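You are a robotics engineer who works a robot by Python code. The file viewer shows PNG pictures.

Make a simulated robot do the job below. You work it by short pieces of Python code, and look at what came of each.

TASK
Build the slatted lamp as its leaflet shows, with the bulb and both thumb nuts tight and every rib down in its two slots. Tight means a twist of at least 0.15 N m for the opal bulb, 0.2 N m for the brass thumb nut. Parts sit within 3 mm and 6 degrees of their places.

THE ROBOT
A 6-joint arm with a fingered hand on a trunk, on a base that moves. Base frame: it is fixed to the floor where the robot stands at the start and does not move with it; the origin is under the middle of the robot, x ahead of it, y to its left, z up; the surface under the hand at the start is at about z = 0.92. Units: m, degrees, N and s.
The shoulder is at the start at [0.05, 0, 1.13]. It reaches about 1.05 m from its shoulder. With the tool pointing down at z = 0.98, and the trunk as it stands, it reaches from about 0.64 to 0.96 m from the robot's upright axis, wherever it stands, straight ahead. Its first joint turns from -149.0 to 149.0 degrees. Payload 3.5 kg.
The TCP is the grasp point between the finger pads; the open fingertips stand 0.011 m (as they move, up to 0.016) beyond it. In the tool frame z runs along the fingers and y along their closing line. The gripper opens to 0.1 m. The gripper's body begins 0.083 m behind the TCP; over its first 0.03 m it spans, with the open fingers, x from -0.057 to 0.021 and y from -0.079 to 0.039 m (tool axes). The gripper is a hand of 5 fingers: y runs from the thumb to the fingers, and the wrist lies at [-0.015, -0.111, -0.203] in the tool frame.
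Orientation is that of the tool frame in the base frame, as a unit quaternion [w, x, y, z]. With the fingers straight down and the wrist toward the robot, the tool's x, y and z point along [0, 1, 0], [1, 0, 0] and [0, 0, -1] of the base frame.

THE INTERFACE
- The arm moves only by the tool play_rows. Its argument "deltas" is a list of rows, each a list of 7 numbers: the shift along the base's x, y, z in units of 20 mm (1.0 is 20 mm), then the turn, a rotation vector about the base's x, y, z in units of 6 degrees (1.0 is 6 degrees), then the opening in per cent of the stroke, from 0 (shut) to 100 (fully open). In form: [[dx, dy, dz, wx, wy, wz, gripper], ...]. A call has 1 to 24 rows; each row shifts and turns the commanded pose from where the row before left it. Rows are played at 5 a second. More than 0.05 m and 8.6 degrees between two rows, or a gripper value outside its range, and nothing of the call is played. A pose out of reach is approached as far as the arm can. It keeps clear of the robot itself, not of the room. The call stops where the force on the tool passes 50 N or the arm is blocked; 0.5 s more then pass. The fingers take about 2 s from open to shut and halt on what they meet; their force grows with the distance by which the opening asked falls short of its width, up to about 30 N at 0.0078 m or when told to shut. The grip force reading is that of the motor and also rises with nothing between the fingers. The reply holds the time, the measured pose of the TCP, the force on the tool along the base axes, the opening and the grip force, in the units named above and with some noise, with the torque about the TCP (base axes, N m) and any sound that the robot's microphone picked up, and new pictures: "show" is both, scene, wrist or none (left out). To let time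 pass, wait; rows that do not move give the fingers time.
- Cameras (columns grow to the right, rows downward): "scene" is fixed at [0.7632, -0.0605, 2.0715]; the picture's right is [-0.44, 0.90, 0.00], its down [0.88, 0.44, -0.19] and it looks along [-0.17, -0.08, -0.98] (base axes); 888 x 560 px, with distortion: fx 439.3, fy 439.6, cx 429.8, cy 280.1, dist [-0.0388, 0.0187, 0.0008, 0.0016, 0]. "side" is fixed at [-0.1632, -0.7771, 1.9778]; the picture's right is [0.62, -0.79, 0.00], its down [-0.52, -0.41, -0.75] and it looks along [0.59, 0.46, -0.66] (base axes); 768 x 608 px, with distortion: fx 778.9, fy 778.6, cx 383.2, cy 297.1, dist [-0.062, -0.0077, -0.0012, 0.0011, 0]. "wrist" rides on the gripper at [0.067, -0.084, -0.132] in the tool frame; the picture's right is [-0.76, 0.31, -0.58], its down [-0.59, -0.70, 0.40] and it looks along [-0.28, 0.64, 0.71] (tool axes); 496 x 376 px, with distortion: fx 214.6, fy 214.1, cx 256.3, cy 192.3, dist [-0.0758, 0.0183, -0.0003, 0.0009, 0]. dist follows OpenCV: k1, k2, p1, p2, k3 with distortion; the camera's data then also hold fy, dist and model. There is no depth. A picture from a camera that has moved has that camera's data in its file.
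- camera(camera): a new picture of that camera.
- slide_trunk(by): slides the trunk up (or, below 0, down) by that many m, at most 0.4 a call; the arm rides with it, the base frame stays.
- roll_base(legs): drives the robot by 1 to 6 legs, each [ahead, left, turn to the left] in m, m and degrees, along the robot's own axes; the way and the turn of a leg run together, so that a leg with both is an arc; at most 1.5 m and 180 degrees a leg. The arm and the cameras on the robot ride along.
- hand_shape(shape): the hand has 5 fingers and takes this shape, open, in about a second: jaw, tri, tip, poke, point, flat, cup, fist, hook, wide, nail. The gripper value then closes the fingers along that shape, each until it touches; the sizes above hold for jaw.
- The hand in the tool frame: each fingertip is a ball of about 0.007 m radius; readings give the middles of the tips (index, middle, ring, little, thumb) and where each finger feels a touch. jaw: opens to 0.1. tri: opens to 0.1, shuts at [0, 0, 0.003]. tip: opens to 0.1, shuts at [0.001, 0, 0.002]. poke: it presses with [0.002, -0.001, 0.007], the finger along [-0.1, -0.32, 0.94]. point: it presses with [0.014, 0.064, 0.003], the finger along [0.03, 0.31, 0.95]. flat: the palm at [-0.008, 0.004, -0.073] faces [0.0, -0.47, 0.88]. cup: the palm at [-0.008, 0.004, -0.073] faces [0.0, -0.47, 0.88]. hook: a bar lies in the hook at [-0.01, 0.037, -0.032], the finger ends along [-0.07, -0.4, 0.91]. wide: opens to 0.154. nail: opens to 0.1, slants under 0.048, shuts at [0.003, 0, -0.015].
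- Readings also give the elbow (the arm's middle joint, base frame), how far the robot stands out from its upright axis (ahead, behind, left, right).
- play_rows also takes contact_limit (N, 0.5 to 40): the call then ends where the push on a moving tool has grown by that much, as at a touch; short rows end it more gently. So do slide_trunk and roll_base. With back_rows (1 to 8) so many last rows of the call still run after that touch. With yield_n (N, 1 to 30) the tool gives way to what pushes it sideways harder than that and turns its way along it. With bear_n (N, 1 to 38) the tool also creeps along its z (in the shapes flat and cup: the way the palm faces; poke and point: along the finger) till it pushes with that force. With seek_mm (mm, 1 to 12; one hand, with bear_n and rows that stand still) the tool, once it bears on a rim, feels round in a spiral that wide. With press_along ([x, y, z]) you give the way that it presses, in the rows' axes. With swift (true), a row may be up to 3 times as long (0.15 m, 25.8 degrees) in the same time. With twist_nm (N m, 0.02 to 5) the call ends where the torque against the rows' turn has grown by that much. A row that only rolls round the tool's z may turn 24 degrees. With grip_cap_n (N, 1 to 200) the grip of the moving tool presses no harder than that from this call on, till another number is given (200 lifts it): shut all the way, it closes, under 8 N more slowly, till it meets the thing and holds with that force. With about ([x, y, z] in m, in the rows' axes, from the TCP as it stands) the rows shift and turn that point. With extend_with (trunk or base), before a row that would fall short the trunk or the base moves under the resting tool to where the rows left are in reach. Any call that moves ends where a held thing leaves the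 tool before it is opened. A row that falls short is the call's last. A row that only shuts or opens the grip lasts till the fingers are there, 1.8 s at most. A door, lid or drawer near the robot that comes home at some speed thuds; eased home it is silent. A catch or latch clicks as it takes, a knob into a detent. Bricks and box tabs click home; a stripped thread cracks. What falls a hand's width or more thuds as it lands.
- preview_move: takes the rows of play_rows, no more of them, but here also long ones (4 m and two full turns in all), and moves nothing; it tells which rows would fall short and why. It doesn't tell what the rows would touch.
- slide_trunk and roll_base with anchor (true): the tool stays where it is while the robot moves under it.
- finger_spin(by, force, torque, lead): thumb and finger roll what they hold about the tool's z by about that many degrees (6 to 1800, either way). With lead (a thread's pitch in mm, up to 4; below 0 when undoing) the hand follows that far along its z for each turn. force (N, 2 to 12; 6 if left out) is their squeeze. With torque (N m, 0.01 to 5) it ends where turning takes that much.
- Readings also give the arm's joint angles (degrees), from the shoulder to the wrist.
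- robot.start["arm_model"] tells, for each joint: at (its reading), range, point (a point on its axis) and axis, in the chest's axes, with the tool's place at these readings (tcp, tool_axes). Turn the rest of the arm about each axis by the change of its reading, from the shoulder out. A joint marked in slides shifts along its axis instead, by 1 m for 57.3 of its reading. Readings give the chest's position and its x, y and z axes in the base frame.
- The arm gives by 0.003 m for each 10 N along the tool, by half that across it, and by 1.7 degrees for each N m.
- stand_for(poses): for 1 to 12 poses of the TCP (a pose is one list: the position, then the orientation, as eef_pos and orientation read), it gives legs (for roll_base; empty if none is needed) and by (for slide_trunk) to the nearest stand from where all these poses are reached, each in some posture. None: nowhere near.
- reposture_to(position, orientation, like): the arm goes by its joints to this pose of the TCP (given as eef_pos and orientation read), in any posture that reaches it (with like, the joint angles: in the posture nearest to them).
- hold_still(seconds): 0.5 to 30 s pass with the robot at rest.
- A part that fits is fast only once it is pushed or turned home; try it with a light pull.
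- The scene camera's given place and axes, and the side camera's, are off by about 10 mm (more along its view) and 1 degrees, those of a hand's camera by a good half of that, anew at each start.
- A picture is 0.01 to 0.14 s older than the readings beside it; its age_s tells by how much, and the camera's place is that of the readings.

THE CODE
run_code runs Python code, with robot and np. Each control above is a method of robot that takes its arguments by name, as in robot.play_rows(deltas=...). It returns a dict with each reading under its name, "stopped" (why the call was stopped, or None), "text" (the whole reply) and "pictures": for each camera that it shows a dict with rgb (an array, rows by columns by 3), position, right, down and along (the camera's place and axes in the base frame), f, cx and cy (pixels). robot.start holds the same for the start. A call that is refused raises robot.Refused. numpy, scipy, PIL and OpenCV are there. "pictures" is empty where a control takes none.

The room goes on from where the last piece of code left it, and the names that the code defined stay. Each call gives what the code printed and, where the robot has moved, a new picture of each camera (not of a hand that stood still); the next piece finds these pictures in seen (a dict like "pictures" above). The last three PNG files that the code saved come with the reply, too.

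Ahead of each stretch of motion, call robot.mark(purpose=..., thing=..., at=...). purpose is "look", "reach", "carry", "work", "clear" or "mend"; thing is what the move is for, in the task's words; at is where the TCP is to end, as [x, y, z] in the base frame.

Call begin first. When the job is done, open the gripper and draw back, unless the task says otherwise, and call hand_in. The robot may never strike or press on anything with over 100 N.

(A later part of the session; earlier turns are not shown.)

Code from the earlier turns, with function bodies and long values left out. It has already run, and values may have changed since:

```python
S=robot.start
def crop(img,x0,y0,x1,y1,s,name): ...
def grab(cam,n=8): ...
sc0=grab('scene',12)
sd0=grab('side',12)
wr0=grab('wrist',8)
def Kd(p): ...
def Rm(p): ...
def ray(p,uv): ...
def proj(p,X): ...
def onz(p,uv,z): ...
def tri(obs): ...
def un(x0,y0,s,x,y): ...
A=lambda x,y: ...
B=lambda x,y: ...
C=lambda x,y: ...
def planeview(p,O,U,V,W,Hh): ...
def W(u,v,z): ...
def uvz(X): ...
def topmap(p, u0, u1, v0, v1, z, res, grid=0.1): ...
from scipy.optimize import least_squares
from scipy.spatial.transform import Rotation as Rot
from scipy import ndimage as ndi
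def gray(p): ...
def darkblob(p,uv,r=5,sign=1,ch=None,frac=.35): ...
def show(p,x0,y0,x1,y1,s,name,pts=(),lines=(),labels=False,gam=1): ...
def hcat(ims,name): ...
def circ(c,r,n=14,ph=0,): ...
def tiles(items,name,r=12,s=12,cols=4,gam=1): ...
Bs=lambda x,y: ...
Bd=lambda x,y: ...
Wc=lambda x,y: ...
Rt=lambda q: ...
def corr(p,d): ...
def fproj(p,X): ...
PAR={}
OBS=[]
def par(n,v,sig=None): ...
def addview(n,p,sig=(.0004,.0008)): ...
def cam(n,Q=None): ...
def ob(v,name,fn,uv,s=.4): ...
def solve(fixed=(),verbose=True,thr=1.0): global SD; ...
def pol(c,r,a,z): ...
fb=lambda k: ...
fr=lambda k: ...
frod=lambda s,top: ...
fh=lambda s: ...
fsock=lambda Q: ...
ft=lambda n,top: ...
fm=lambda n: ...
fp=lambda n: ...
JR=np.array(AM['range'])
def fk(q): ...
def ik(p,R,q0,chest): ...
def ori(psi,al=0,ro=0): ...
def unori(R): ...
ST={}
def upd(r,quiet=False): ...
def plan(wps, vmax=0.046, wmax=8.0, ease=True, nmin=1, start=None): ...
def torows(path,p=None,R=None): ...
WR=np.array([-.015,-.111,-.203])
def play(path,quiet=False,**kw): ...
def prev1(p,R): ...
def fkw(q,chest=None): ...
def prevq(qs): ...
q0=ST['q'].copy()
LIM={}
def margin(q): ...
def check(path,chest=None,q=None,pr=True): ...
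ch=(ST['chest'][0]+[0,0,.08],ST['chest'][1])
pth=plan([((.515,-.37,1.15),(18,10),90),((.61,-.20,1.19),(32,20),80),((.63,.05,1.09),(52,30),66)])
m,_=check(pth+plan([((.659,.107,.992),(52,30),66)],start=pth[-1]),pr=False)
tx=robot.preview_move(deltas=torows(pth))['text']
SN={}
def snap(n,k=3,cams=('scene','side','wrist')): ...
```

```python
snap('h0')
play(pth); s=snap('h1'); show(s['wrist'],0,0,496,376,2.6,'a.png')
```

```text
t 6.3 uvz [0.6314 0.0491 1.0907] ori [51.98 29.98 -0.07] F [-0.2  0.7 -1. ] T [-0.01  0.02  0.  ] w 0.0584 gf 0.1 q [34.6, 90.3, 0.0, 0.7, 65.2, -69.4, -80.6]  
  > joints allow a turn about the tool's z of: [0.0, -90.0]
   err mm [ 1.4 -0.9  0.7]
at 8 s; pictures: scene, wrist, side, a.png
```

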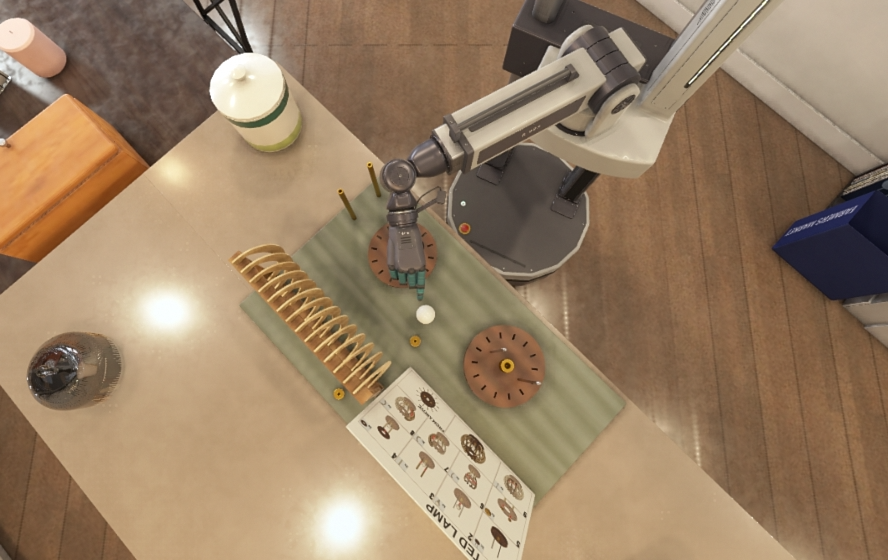

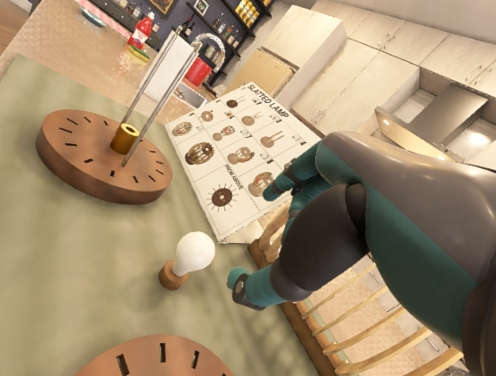

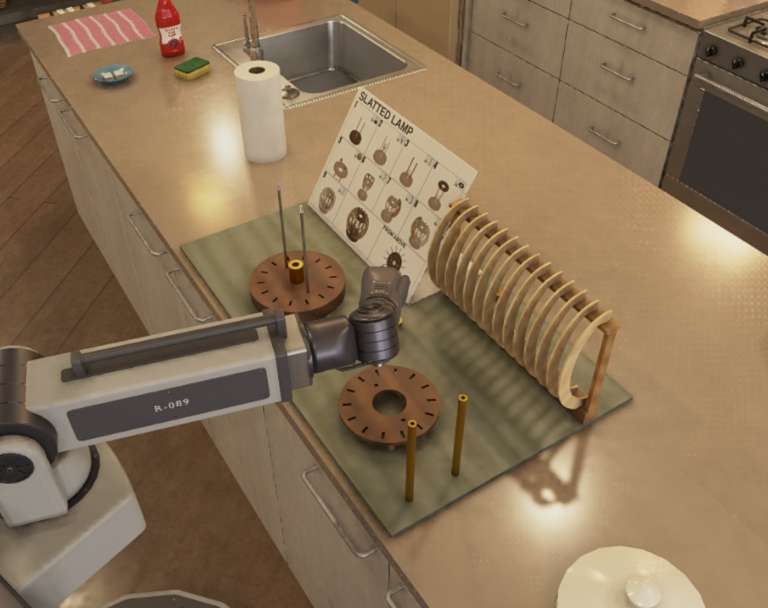

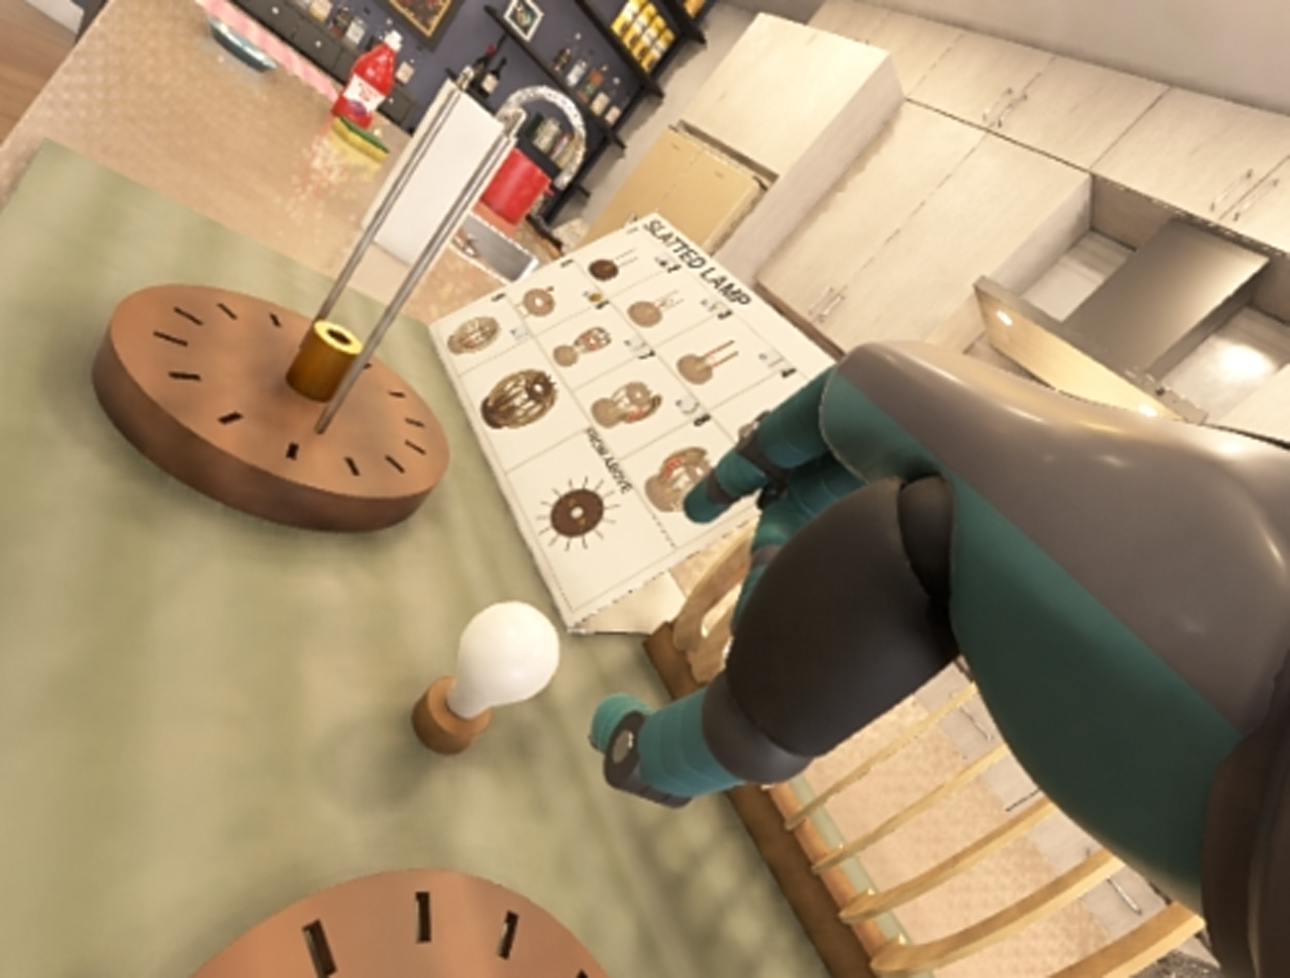

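```python
print(ST['r']['fingertips'])
addview('w1',SN['h0']['wrist']); addview('w2',SN['h1']['wrist'])
w1=SN['h0']['wrist']; w2=SN['h1']['wrist']
def pj(v,fn): return fproj(cam(v),fn(PAR))[0]
it=[(w2,pj('w2',fb(k)),'b%d'%k) for k in range(14)]+[(w2,pj('w2',f),n) for n,f in [('rodL',frod(1,1)),('rodR',frod(-1,1)),('rodRb',frod(-1,0)),('sock',fsock),('m01',fm('m01')),('lf2',fp('lf2')),('lf3',fp('lf3')),('r1',fr(1)),('r2',fr(2)),('r3',fr(3)),('r4',fr(4))]]
tiles(it,'a.png',r=10,s=11,cols=5)
show(w1,20,0,310,180,4.5,'b.png',[pj('w1',f) for f in [fr(k) for k in range(14)]+[fh(1),fh(-1),ft('t1',0),ft('t2',0),fm('m00'),fm('m10'),ft('t2',1)]],labels=True)
show(w2,145,215,235,300,10,'c.png',[pj('w2',fp('bulb')),pj('w2',fp('nut1'))])
```

```text
[[0.0009, 0.0399, 0.003], [-0.0086, -0.0112, -0.0326], [-0.0237, -0.0168, -0.0408], [-0.033, -0.0161, -0.0501], [-0.0007, -0.0412, 0.0036]]
at 8 s; pictures: a.png, b.png, c.png
```

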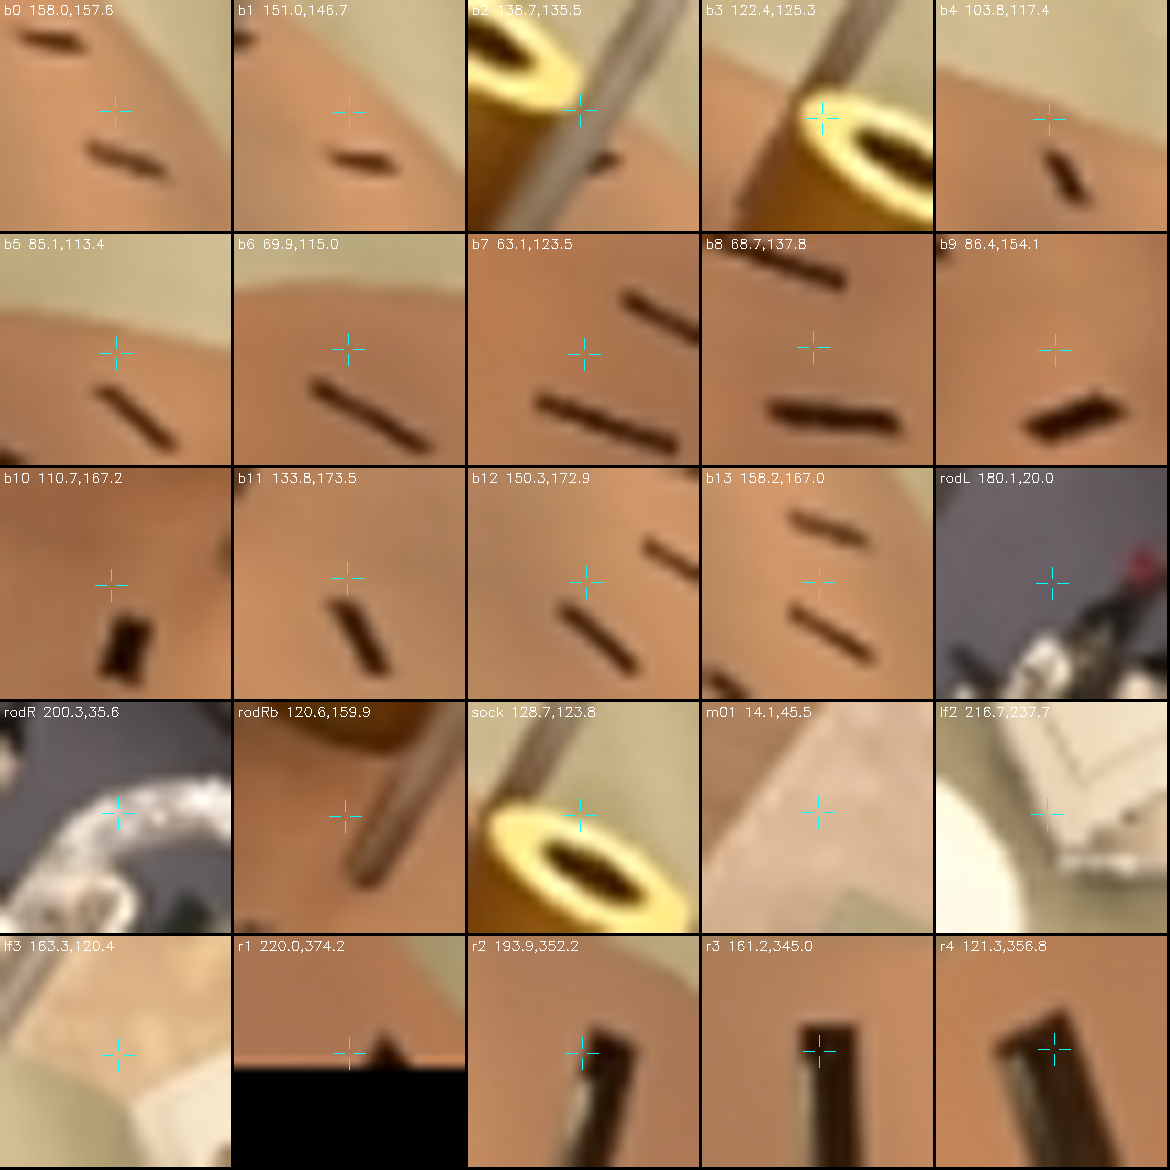

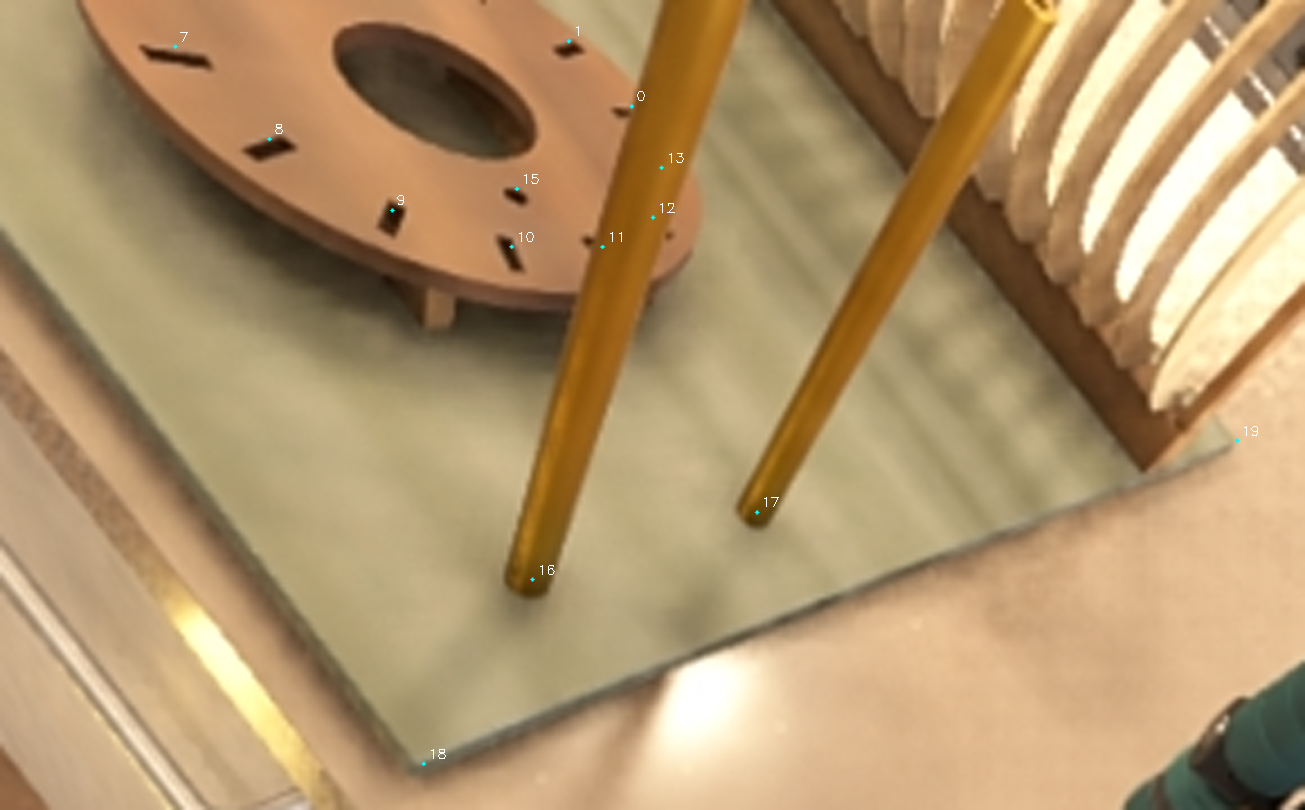

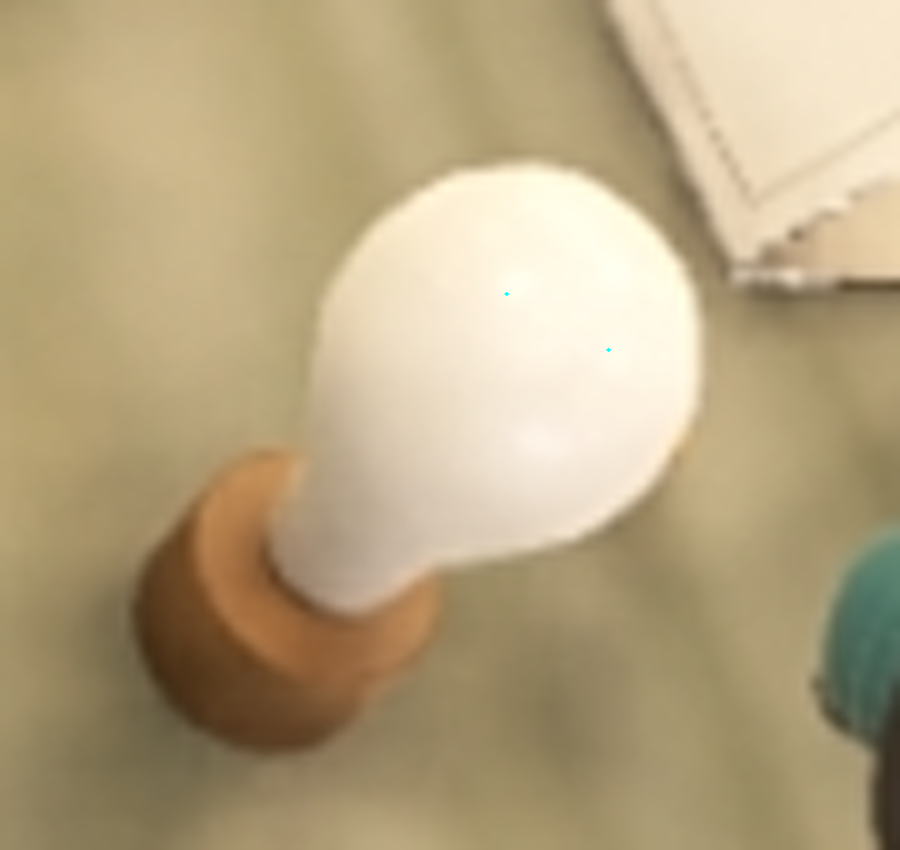

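```python
def bil(g,P): return ndi.map_coordinates(g,[P[...,1],P[...,0]],order=3,mode='nearest')
def edgepts(g,pts,nrm,L=4,pol_=0):
    t=np.arange(-L,L+.01,.1); out=[];st=[]
    pr=bil(g,np.array(pts)[:,None,:]+t[None,:,None]*np.array(nrm)[:,None,:]); d=ndi.gaussian_filter1d(pr,4,axis=1,order=1,mode='nearest')*10
    d=np.abs(d) if pol_==0 else d*pol_; k=d.argmax(1)
    return np.array(pts)+t[k][:,None]*np.array(nrm), d.max(1)
def sphere_px(p,c,r,angs,ch=2,pol_=-1,L=4):
    g=p['rgb'][...,ch].astype(float); c=np.array(c,float); a=np.radians(angs); n=np.c_[np.cos(a),np.sin(a)]
    for it in range(2):
        E,_=edgepts(g,c+r*n,n,L,pol_); D=np.array([ray(p,e) for e in E]); 
        def f(x): return (np.arccos(D@ray(p,x[:2]))-x[2])*p['f']
        s=least_squares(f,[*c,r/p['f']],loss='soft_l1',f_scale=.3,x_scale=[1,1,.005]); c=s.x[:2]; r=np.median(np.linalg.norm(E-c,axis=1))
    return c,s.x[2],np.std(s.fun)
for k in (0,1,4,5,6,7,8,9,10,11,12,13):
    ob('w2','b%d'%k,fb(k),darkblob(w2,pj('w2',fb(k))+[1.2,5.5],9 if k in(6,7,8,9) else 6,frac=.4),.3)
ob('w2','sock',fsock,darkblob(w2,(130,129.2),6),.3); ob('w2','rodRb',frod(-1,0),(122.6,165.4),.6); ob('w2','m01',fm('m01'),(17.0,52.3),.8)
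ob('w2','rodL',frod(1,1),(179.6,26.2),1);ob('w2','rodR',frod(-1,1),(200.2,42),1.2)
ob('w2','r2',fr(2),(195.2,357.7),.6);ob('w2','r3',fr(3),(162.2,352.2),.6);ob('w2','r4',fr(4),(121.9,364.6),.6)
for k in (7,8,9,10,1): ob('w1','r%d'%k,fr(k),darkblob(w1,pj('w1',fr(k))+[0,2],9 if k==7 else 7),.3)
ob('w1','h-',fh(-1),darkblob(w1,pj('w1',fh(-1))+[0,2],5),.3)
ob('w1','t1b',ft('t1',0),un(20,0,4.5,528,581),.6);ob('w1','t2b',ft('t2',0),un(20,0,4.5,755,512),.6);ob('w1','t2top',ft('t2',1),un(20,0,4.5,1037,8),.8)
OBS[:]=[o for o in OBS if not(o[1]=='bulb' or (o[1]=='m00' and o[0]=='sd'))]
ob('sd','m00',fm('m00'),(392.2,533.8),1.0)
bsp={}
for v,p,c,r_,an in [('w2',w2,un(145,215,10,512,355),19,np.arange(-170,50,5)),('sc',sc0,A(925,740),9.5,np.arange(0,360,10)),('sd',sd0,un(345,270,7.5,230,390),12,np.arange(-190,-20,6))]:
    bsp[v]=sphere_px(p,c,r_,an,L=3); ob(v,'bulb',fp('bulb'),bsp[v][0],.3); print(v,bsp[v])
solve()
for v in bsp: print('bulb r',np.linalg.norm(cam(v)['position']-PAR['bulb'])*np.sin(bsp[v][1]))
for n in ['base','ring','nut1','bulb','rib0','rib13','rail']: print(n,uvz(PAR[n]))
```

```text
w2 (array([195.6084, 250.1421]), np.float64(0.08287183489261818), np.float64(0.14205499353106935))
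sc (array([425.1706, 313.9414]), np.float64(0.02137843176490225), np.float64(0.0855801927862423))
sd (array([375.1739, 321.7954]), np.float64(0.015378584998401727), np.float64(0.0921705913265787))
sc 51 rms 0.26 [('m00', [-1.2, 0.4])]
sd 45 rms 0.26 [('m00', [-0.6, 1.7])]
w0 6 rms 0.49 []
w1 9 rms 0.31 []
w2 21 rms 0.31 [('r2', [-0.1, 1.1])]
scene [ 0.0032  0.0035  0.0337 -0.0007 -0.0022 -0.0129] +- [0.0026 0.003  0.0028 0.0024 0.0021 0.0017]
side [-0.0026  0.0041  0.0047 -0.0037 -0.0049 -0.0031] +- [0.002  0.0023 0.0029 0.0016 0.0016 0.0015]
wrist [-0.0023  0.0038 -0.0001  0.0056 -0.0006 -0.0041] +- [0.0008 0.0008 0.001  0.0022 0.0019 0.0015]
base [0.6855 0.1043 0.9602] +- [0.0017 0.0015 0.0014]
bslot [ 0.0729 -0.0099] +- [0.0002 0.0021]
rod [0.0458 1.1669] +- [0.0003 0.0012]
sock [0.9999] +- [0.0013]
ring [ 0.5413 -0.2414  0.9591] +- [0.0011 0.0008 0.0013]
rslot [ 0.0725 -0.0576] +- [0.0002 0.0021]
zm [0.9314] +- [0.0013]
t1 [ 0.4206 -0.3737] +- [0.0009 0.0007]
t2 [ 0.505  -0.4037] +- [0.001  0.0008]
tl [0.1841] +- [0.0008]
m00 [ 0.3511 -0.3923] +- [0.001  0.0008]
m10 [ 0.8361 -0.5627] +- [0.002  0.0015]
m01 [0.6381 0.4149] +- [0.002  0.0025]
lf1 [ 0.93   -0.1504  1.1919] +- [0.0024 0.0016 0.002 ]
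lf2 [ 0.7875 -0.1009  0.9328] +- [0.0022 0.0018 0.0025]
lf3 [0.9245 0.2928 0.9394] +- [0.0029 0.0026 0.003 ]
nut1 [ 0.7249 -0.1165  0.9457] +- [0.002  0.0016 0.0024]
bulb [ 0.6587 -0.1193  0.9897] +- [0.0015 0.0011 0.0014]
rib0 [ 0.7518 -0.5108  1.1694] +- [0.0019 0.0014 0.0018]
rib13 [ 0.8733 -0.1675  1.1689] +- [0.0023 0.0016 0.002 ]
rail [ 0.7506 -0.5303  1.1516] +- [0.0019 0.0015 0.0018]
bulb r 0.022297622117746572
bulb r 0.022543174019737593
bulb r 0.02212922614462083
base [0.6142 0.3218 0.9602]
ring [ 0.5904 -0.052   0.9591]
nut1 [0.7234 0.1258 0.9457]
bulb [0.6617 0.1016 0.9897]
rib0 [ 0.8771 -0.2382  1.1694]
rib13 [0.8803 0.1259 1.1689]
rail [ 0.8824 -0.257   1.1516]
at 8 s; pictures: none, as the robot has not moved
```

```python
Rb=ori(52,30); pb=PAR['bulb']-Rb@[0,0,.004]
robot.mark(purpose='reach',thing='opal bulb',at=pb.tolist())
play(plan([(uvz(pb),(52,30),62)],vmax=.03))
s=snap('g1'); print(ST['r']['fingertips']); w3=s['wrist']; addview('w3',w3)
def tipsW(r=None):
    r=r or ST['r']; return np.array(r['eef_pos'])+np.array(r['fingertips'])@Rt(r['orientation']).T
show(w3,0,0,496,376,2.6,'a.png',fproj(cam('w3'),np.vstack([tipsW()[[0,4]],PAR['bulb'],PAR['nut1']])))
```

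```text
t 9.4 uvz [0.6624 0.1005 0.993 ] ori [52.06 30.14 -0.14] F [0.2 0.3 0.2] T [ 0.01  0.01 -0.02] w 0.0575 gf 0.0 q [28.1, 79.4, 0.0, 2.3, 69.4, -59.3, -88.9]  
  > joints allow a turn about the tool's z of: [20.0, -110.0]
   err mm [ 1.9  0.5 -0.1]
[[0.0015, 0.0377, 0.0029], [-0.0086, -0.0112, -0.0326], [-0.0237, -0.0168, -0.0408], [-0.033, -0.0161, -0.0501], [-0.0005, -0.0389, 0.0021]]
at 9 s; pictures: scene, wrist, side, a.png
```

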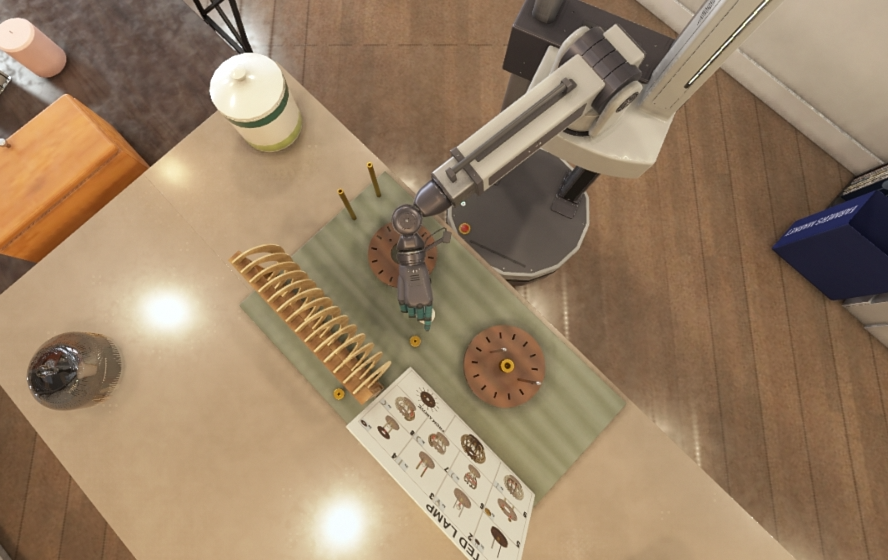

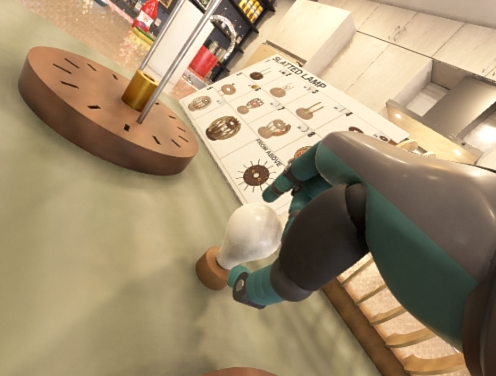

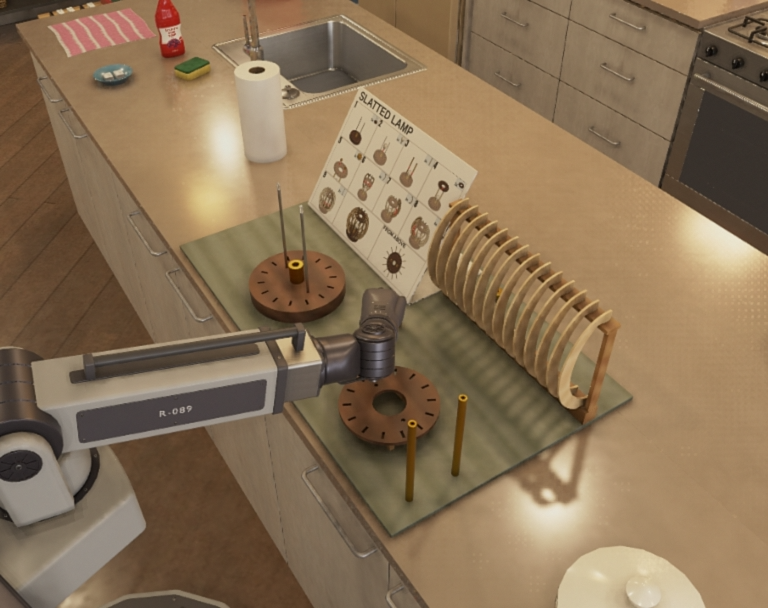

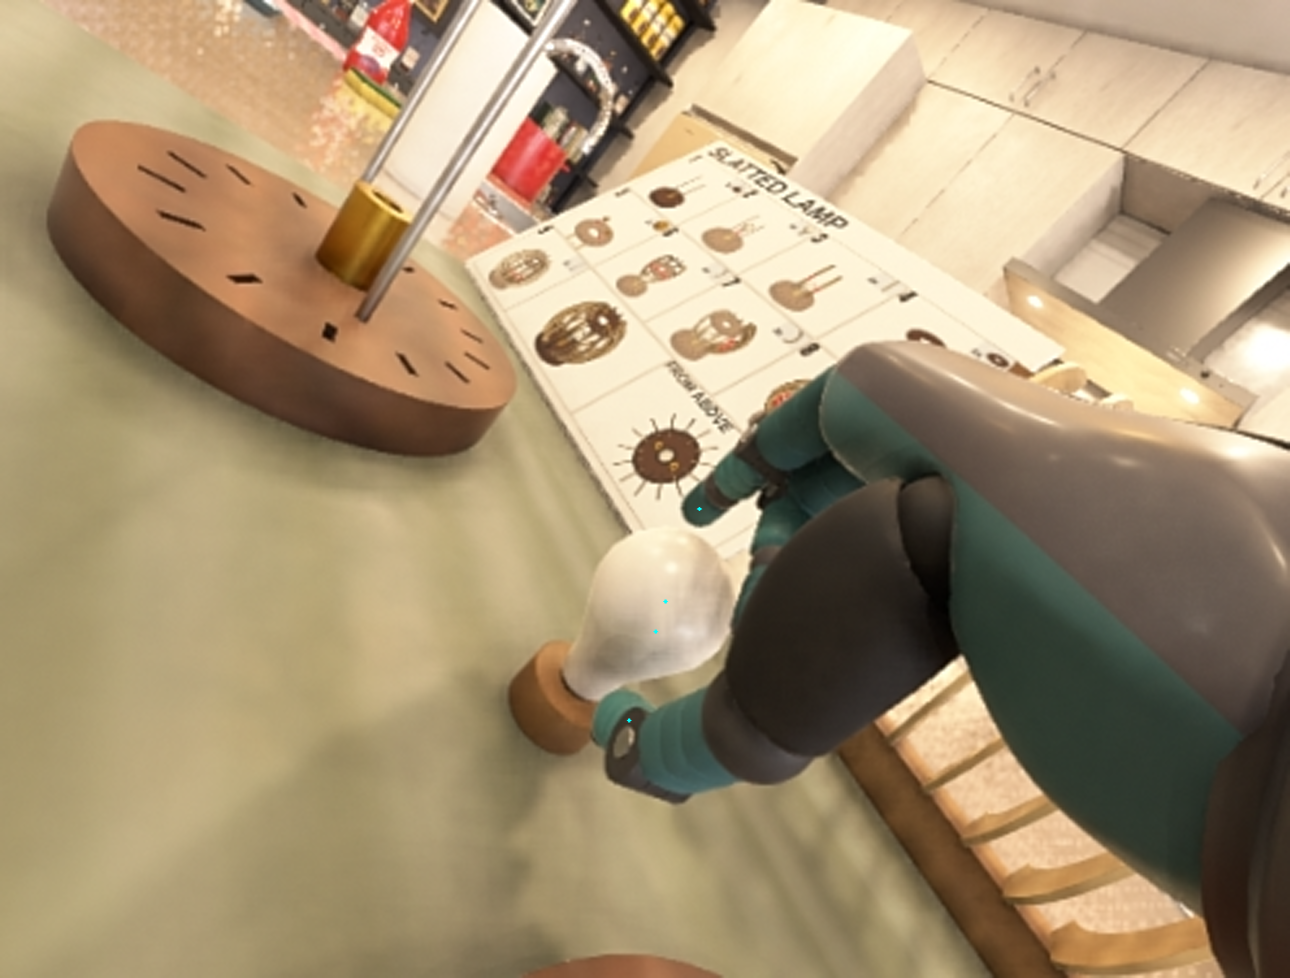

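```python
MOUNT_R=np.mean([Rt(SN[n]['r']['orientation']).T@Rm(SN[n]['wrist']).T for n in SN]+[Rt(S['orientation']).T@Rm(wr0).T],0)
MOUNT_R=Rot.from_matrix(MOUNT_R).as_matrix()
offs=[MOUNT_R@Rm(SN[n]['wrist'])@(SN[n]['wrist']['position']-np.array(SN[n]['r']['eef_pos'])) for n in SN]+[MOUNT_R@Rm(wr0)@(wr0['position']-np.array(S['eef_pos']))]
print(np.array(offs)); print(MOUNT_R.T)
MOUNT_P=np.mean(offs,0)
def toolpose(p):
    R=Rm(p).T@MOUNT_R.T; return np.array(p['position'])-R@MOUNT_P,R
for k in (0,4,5,6,7,8,9,10,11,12,13):
    ob('w3','b%d'%k,fb(k),darkblob(w3,pj('w3',fb(k)),11 if k in(6,7,8,9) else 6,frac=.4),.3)
b3=sphere_px(w3,fproj(cam('w3'),PAR['bulb'])[0],28,np.r_[np.arange(-165,-65,4),np.arange(25,70,4)],L=3,pol_=0); print(b3, np.linalg.norm(cam('w3')['position']-PAR['bulb'])*np.sin(b3[1]))
ob('w3','bulb',fp('bulb'),b3[0],.5)
solve(verbose=False)
tp,tR=toolpose(w3); print('bulb in tool',tR.T@(PAR['bulb']-tp), uvz(tp-ST['cp']))
a=np.radians(np.arange(0,361,10)); rr=np.tan(b3[1])*214.3
show(w3,190,170,300,310,8,'a.png',fproj(cam('w3'),np.vstack([tp+np.array(ST['r']['fingertips'])[[0,4]]@tR.T,PAR['bulb']])),[b3[0]+rr*np.c_[np.cos(a),np.sin(a)]])
for n in ['scene','side','wrist','base','sock','zm']: print(n,PAR[n],SD[n])
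```

```text
[[ 0.0666 -0.0845 -0.1328]
 [ 0.0668 -0.0848 -0.1323]
 [ 0.0677 -0.0839 -0.1331]
 [ 0.0668 -0.083  -0.1332]]
[[-0.757   0.3063 -0.5772]
 [-0.5884 -0.7036  0.3984]
 [-0.2841  0.6412  0.7128]]
(array([254.6188, 230.2441]), np.float64(0.12959446801352964), np.float64(0.7592407989585285)) 0.022234573657297328
sc 51 rms 0.26 [('m00', [-1.1, 0.4])]
sd 45 rms 0.26 [('m00', [-0.6, 1.6])]
w0 6 rms 0.49 []
w1 9 rms 0.30 []
w2 21 rms 0.30 [('r2', [-0.2, 1.1])]
w3 12 rms 0.24 []
bulb in tool [ 0.0009 -0.0013  0.0037] [0.0013 0.0009 0.0002]
scene [ 0.0037  0.0036  0.0332 -0.0007 -0.0022 -0.0123] [0.0025 0.0029 0.0025 0.0024 0.0021 0.0014]
side [-0.0024  0.0041  0.0041 -0.0038 -0.0044 -0.0028] [0.0019 0.0023 0.0027 0.0016 0.0014 0.0014]
wrist [-0.0023  0.0038 -0.0003  0.0054 -0.0002 -0.0036] [0.0008 0.0008 0.0009 0.0018 0.0016 0.0012]
base [0.6852 0.1048 0.9603] [0.0014 0.0013 0.0012]
sock [1.] [0.0012]
zm [0.9314] [0.0012]
at 9 s; pictures: a.png
```

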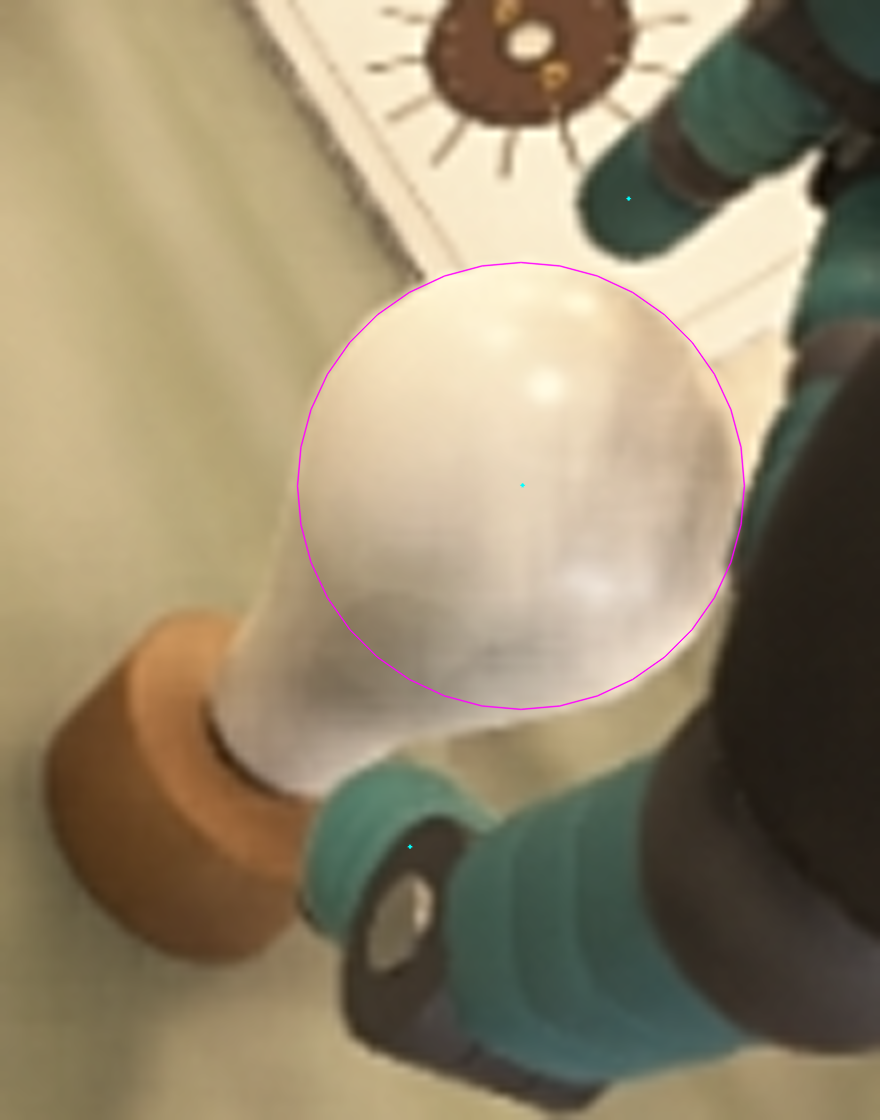

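```python
def here(dp=(0,0,0),g=None,n=1,tool=False):
    d=ST['cR']@np.array(dp) if tool else W(*dp); g=ST['g'] if g is None else g
    return [(ST['cp']+d*(i+1)/n,ST['cR'].copy(),g) for i in range(n)]
robot.mark(purpose='reach',thing='opal bulb',at=ST['p'].tolist())
play(here((0.0004,-0.001,0),g=50,tool=True)+[(ST['cp']+ST['cR']@[0.0004,-0.001,0],ST['cR'],0)],grip_cap_n=10)
print(ST['r']['fingertips'])
s=snap('g2',2,('wrist',)); show(s['wrist'],190,170,300,310,7,'a.png')
```

```text
t 11.5 uvz [0.6602 0.0997 0.9939] ori [52.06 30.14 -0.14] F [0.9 0.2 1.3] T [ 0.03  0.   -0.01] w 0.0343 gf 9.9 q [28.2, 79.4, 0.0, 2.2, 69.5, -59.4, -89.0]  
  > touch: [[0.0006, 0.0166, 0.004], -, -, -, [0.0013, -0.0246, 0.0039]]
  > joints allow a turn about the tool's z of: [20.0, -110.0]
   err mm [0.6 0.1 1.3]
[[-0.0005, 0.0206, 0.0039], [-0.0088, -0.0142, -0.039], [-0.0231, -0.0176, -0.0467], [-0.0316, -0.0169, -0.0562], [-0.0004, -0.0298, 0.0028]]
at 11 s; pictures: scene, wrist, side, a.png
```

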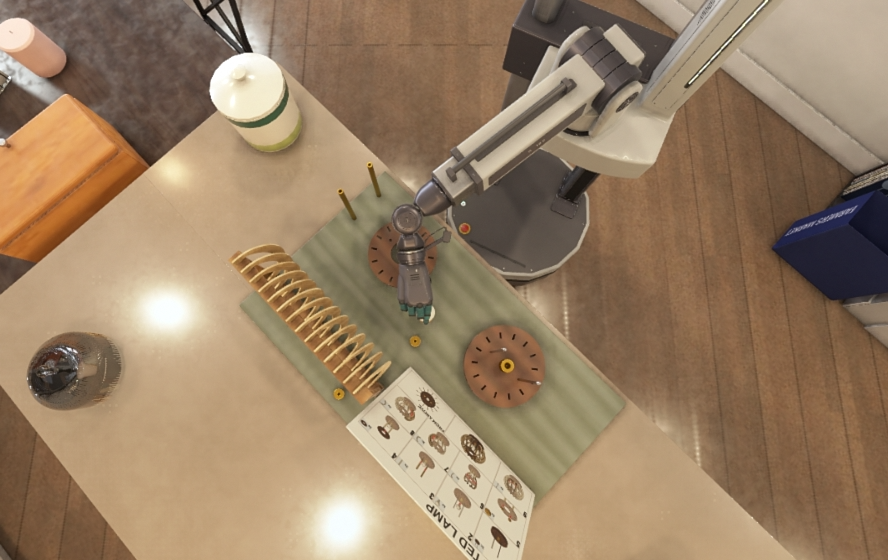

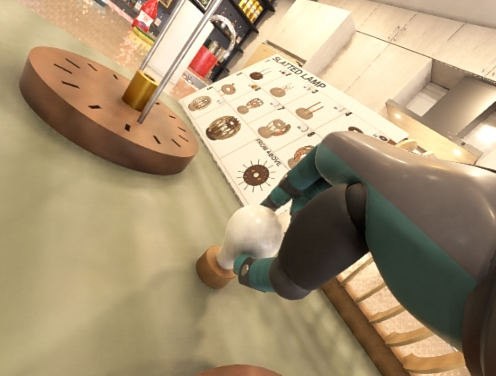

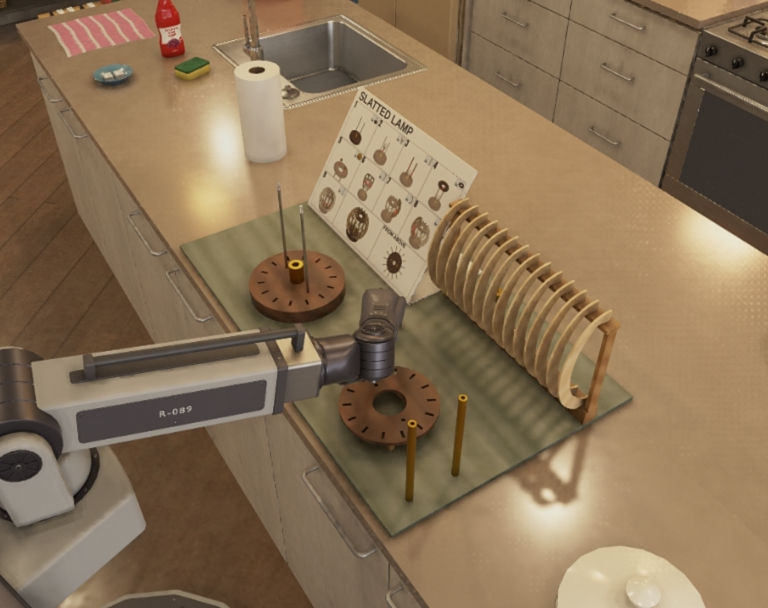

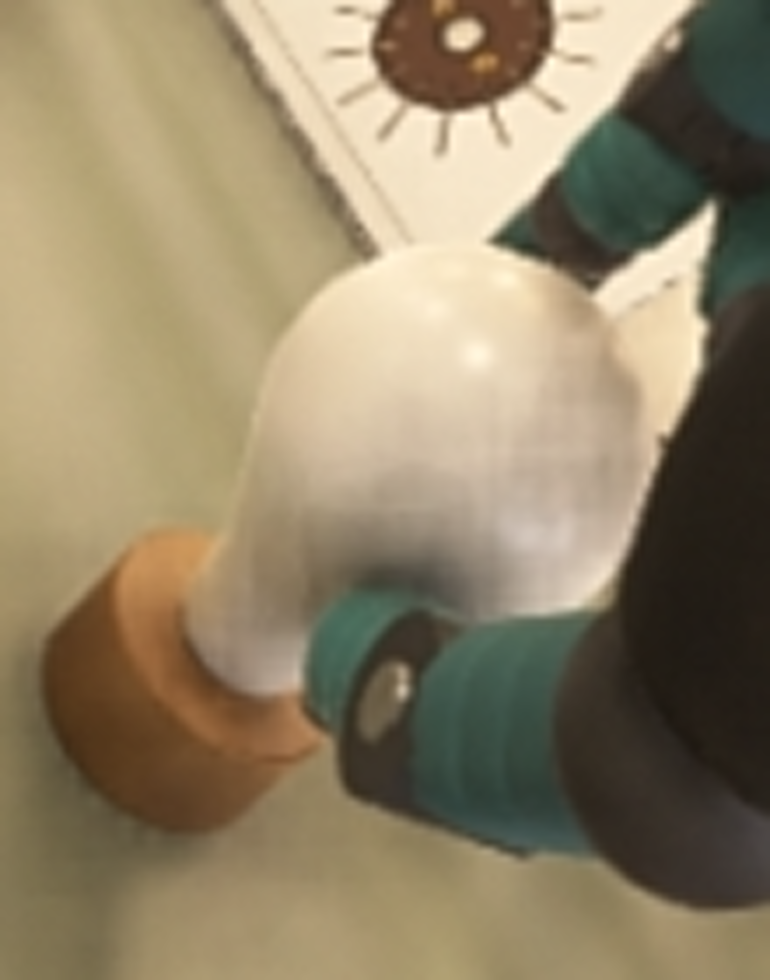

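```python
LC=uvz(PAR['base'])
p0=uvz(ST['cp'])
up=here((0,0,.03),n=3)
pth=up+plan([((.685,.125,1.14),(45,30),0),((.69,.22,1.245),(15,30),0),((.635,.315,1.24),(-14,30),0),((LC[0],LC[1],1.19),(-15,30),0),((LC[0],LC[1],1.10),(-15,30),0)],start=up[-1])
m,_=check(pth); tx=robot.preview_move(deltas=torows(pth))['text']; print(tx)
```

```text
[0.66  0.1   1.003] [52. 30. -0.] wrist [ 0.55  -0.065  1.123] [ 28.3  80.5   2.1  68.9 -60.  -87.9] m 10 
[0.66  0.1   1.013] [52. 30. -0.] wrist [ 0.55  -0.065  1.133] [ 28.3  81.6   2.   68.3 -60.4 -86.7] m 10 
[0.66  0.1   1.023] [52. 30. -0.] wrist [ 0.55  -0.065  1.143] [ 28.4  82.7   1.9  67.8 -60.8 -85.5] m 10 
[0.666 0.102 1.048] [51. 30. -0.] wrist [ 0.555 -0.062  1.169] [ 27.9  85.6   2.   66.2 -61.1 -82. ] m 10 
[0.677 0.11  1.091] [49. 30. -0.] wrist [ 0.559 -0.05   1.211] [ 26.5  90.3   2.1  63.  -59.9 -75.4] m 10 
[0.684 0.122 1.132] [46. 30. -0.] wrist [ 0.557 -0.03   1.253] [ 24.3  94.9   1.9  58.6 -57.2 -67.4] m 10 
[0.687 0.141 1.172] [40. 30.  0.] wrist [0.546 0.002 1.293] [ 20.8  99.6   1.5  51.  -52.4 -56.2] m 7 
[0.689 0.165 1.207] [33. 30.  0.] wrist [0.53  0.046 1.327] [ 15.6 103.8   1.   38.2 -46.5 -40.6] m 5 
[0.69  0.189 1.231] [25. 30.  0.] wrist [0.516 0.092 1.351] [  9.9 106.8   0.9  21.7 -42.6 -22.5] m 5 
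[0.69  0.213 1.244] [17. 30.  0.] wrist [0.506 0.141 1.364] [  3.9 108.2   1.1   2.9 -41.3  -2.9] m 6 
[0.687 0.238 1.245] [ 9. 30.  0.] wrist [0.495 0.191 1.365] [ -2.2 108.1   1.4 -16.1 -42.7  16.7] m 7 
[0.677 0.262 1.244] [ 2. 30.  0.] wrist [0.48  0.241 1.365] [ -8.3 107.8   1.8 -32.5 -47.9  33.8] m 9 
[0.663 0.286 1.243] [-6. 30.  0.] wrist [0.465 0.292 1.364] [-14.4 107.3   2.5 -45.  -55.7  47.2] m 12 
[0.639 0.313 1.241] [-14.  30.   0.] wrist [0.443 0.345 1.361] [-20.6 106.6   3.2 -54.2 -65.3  57.6] m 16 
[0.616 0.322 1.206] [-15.  30.   0.] wrist [0.422 0.358 1.326] [-23.3 103.2   2.3 -57.4 -66.6  63.1] m 11 
[0.614 0.322 1.162] [-15.  30.   0.] wrist [0.419 0.359 1.282] [-23.6  98.4   1.7 -59.5 -64.5  67.8] m 9 
[0.614 0.322 1.118] [-15.  30.   0.] wrist [0.419 0.359 1.238] [-23.6  93.4   1.5 -61.7 -62.   72.7] m 7 
[0.614 0.322 1.1  ] [-15.  30.   0.] wrist [0.419 0.359 1.22 ] [-23.6  91.4   1.4 -62.6 -61.1  74.7] m 7 
every row is in reach
fingertips at the last pose, as now bent (base frame): [[0.703, 0.093, 1.107], [0.655, 0.115, 1.127], [0.641, 0.107, 1.132], [0.633, 0.103, 1.14], [0.666, 0.118, 1.082]]
at 11 s; pictures: scene, wrist, side
```

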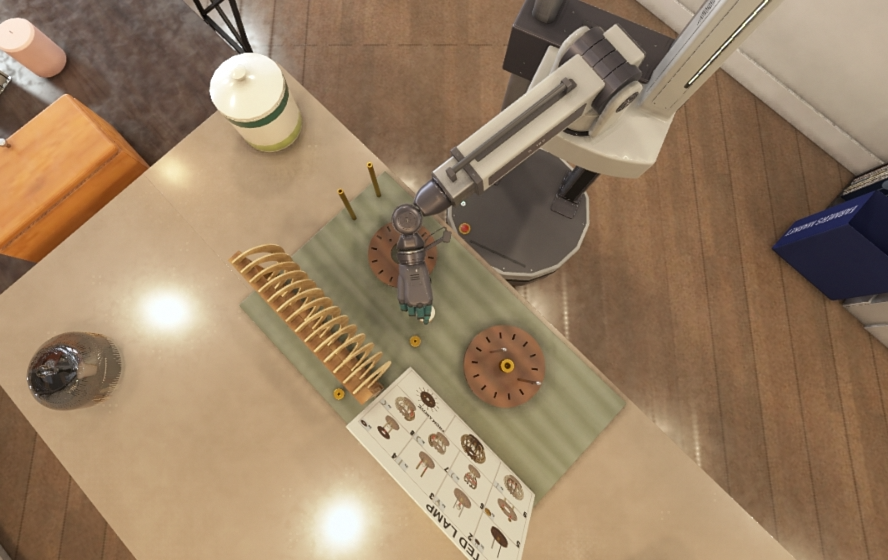

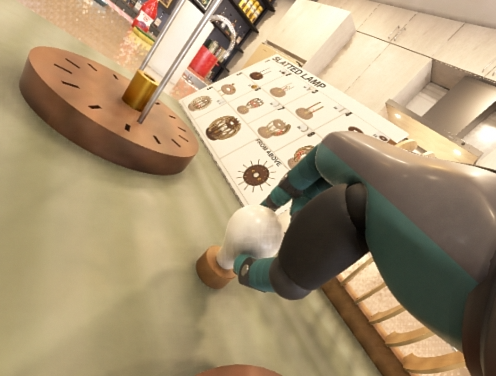

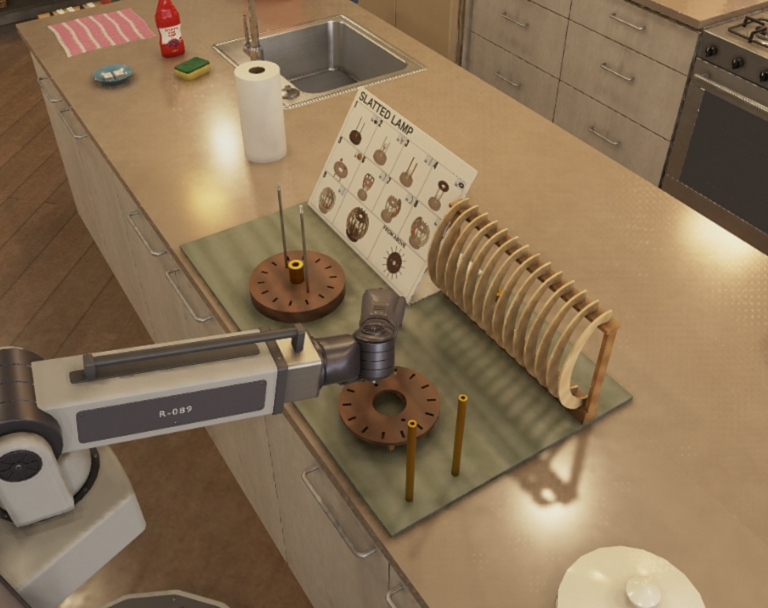

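```python
robot.mark(purpose='carry',thing='opal bulb',at=W(LC[0],LC[1],1.20).tolist())
play(here((0,0,.036),n=3)); s=snap('b1',3,('wrist',)); show(s['wrist'],170,170,310,330,6,'a.png')
if ST['r']['width']>.03 and not ST['r']['stopped']:
    pth=plan([((.685,.125,1.14),(45,30),0),((.69,.22,1.245),(15,30),0),((.635,.315,1.24),(-14,30),0),((LC[0],LC[1],1.20),(-15,30),0)])
    play(pth); s=snap('b2',4); show(s['wrist'],0,0,496,376,2.6,'b.png')
    hcat([show(s['side'],230,110,360,330,4,None),show(s['scene'],460,290,600,430,5,None)],'c.png')
```

```text
t 12.6 uvz [0.6603 0.0992 1.0284] ori [51.84 29.92 -0.2 ] F [-0.2 -0.3  0.5] T [0.03 0.01 0.04] w 0.0312 gf 10.1 q [28.2, 83.4, 0.0, 1.9, 67.2, -60.9, -84.6]  
  > touch: [[0.0001, 0.0162, 0.0044], -, -, -, [0.001, -0.0262, 0.0043]]
  > joints allow a turn about the tool's z of: [10.0, -110.0]
   err mm [ 0.7 -0.4 -0.2]
t 16.2 uvz [0.6146 0.3224 1.2003] ori [-15.09  30.12  -0.11] F [ 1.   0.1 -0.7] T [0.04 0.   0.01] w 0.0312 gf 10.1 q [-23.4, 102.6, 0.0, 2.3, -57.7, -66.6, 63.7]  
  > touch: [[0.0002, 0.016, 0.0035], -, -, -, [0.0013, -0.026, 0.0039]]
  > joints allow a turn about the tool's z of: [80.0, -180.0]
   err mm [0.9 0.1 0.3]
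at 16 s; pictures: scene, wrist, side, a.png, b.png, c.png
```

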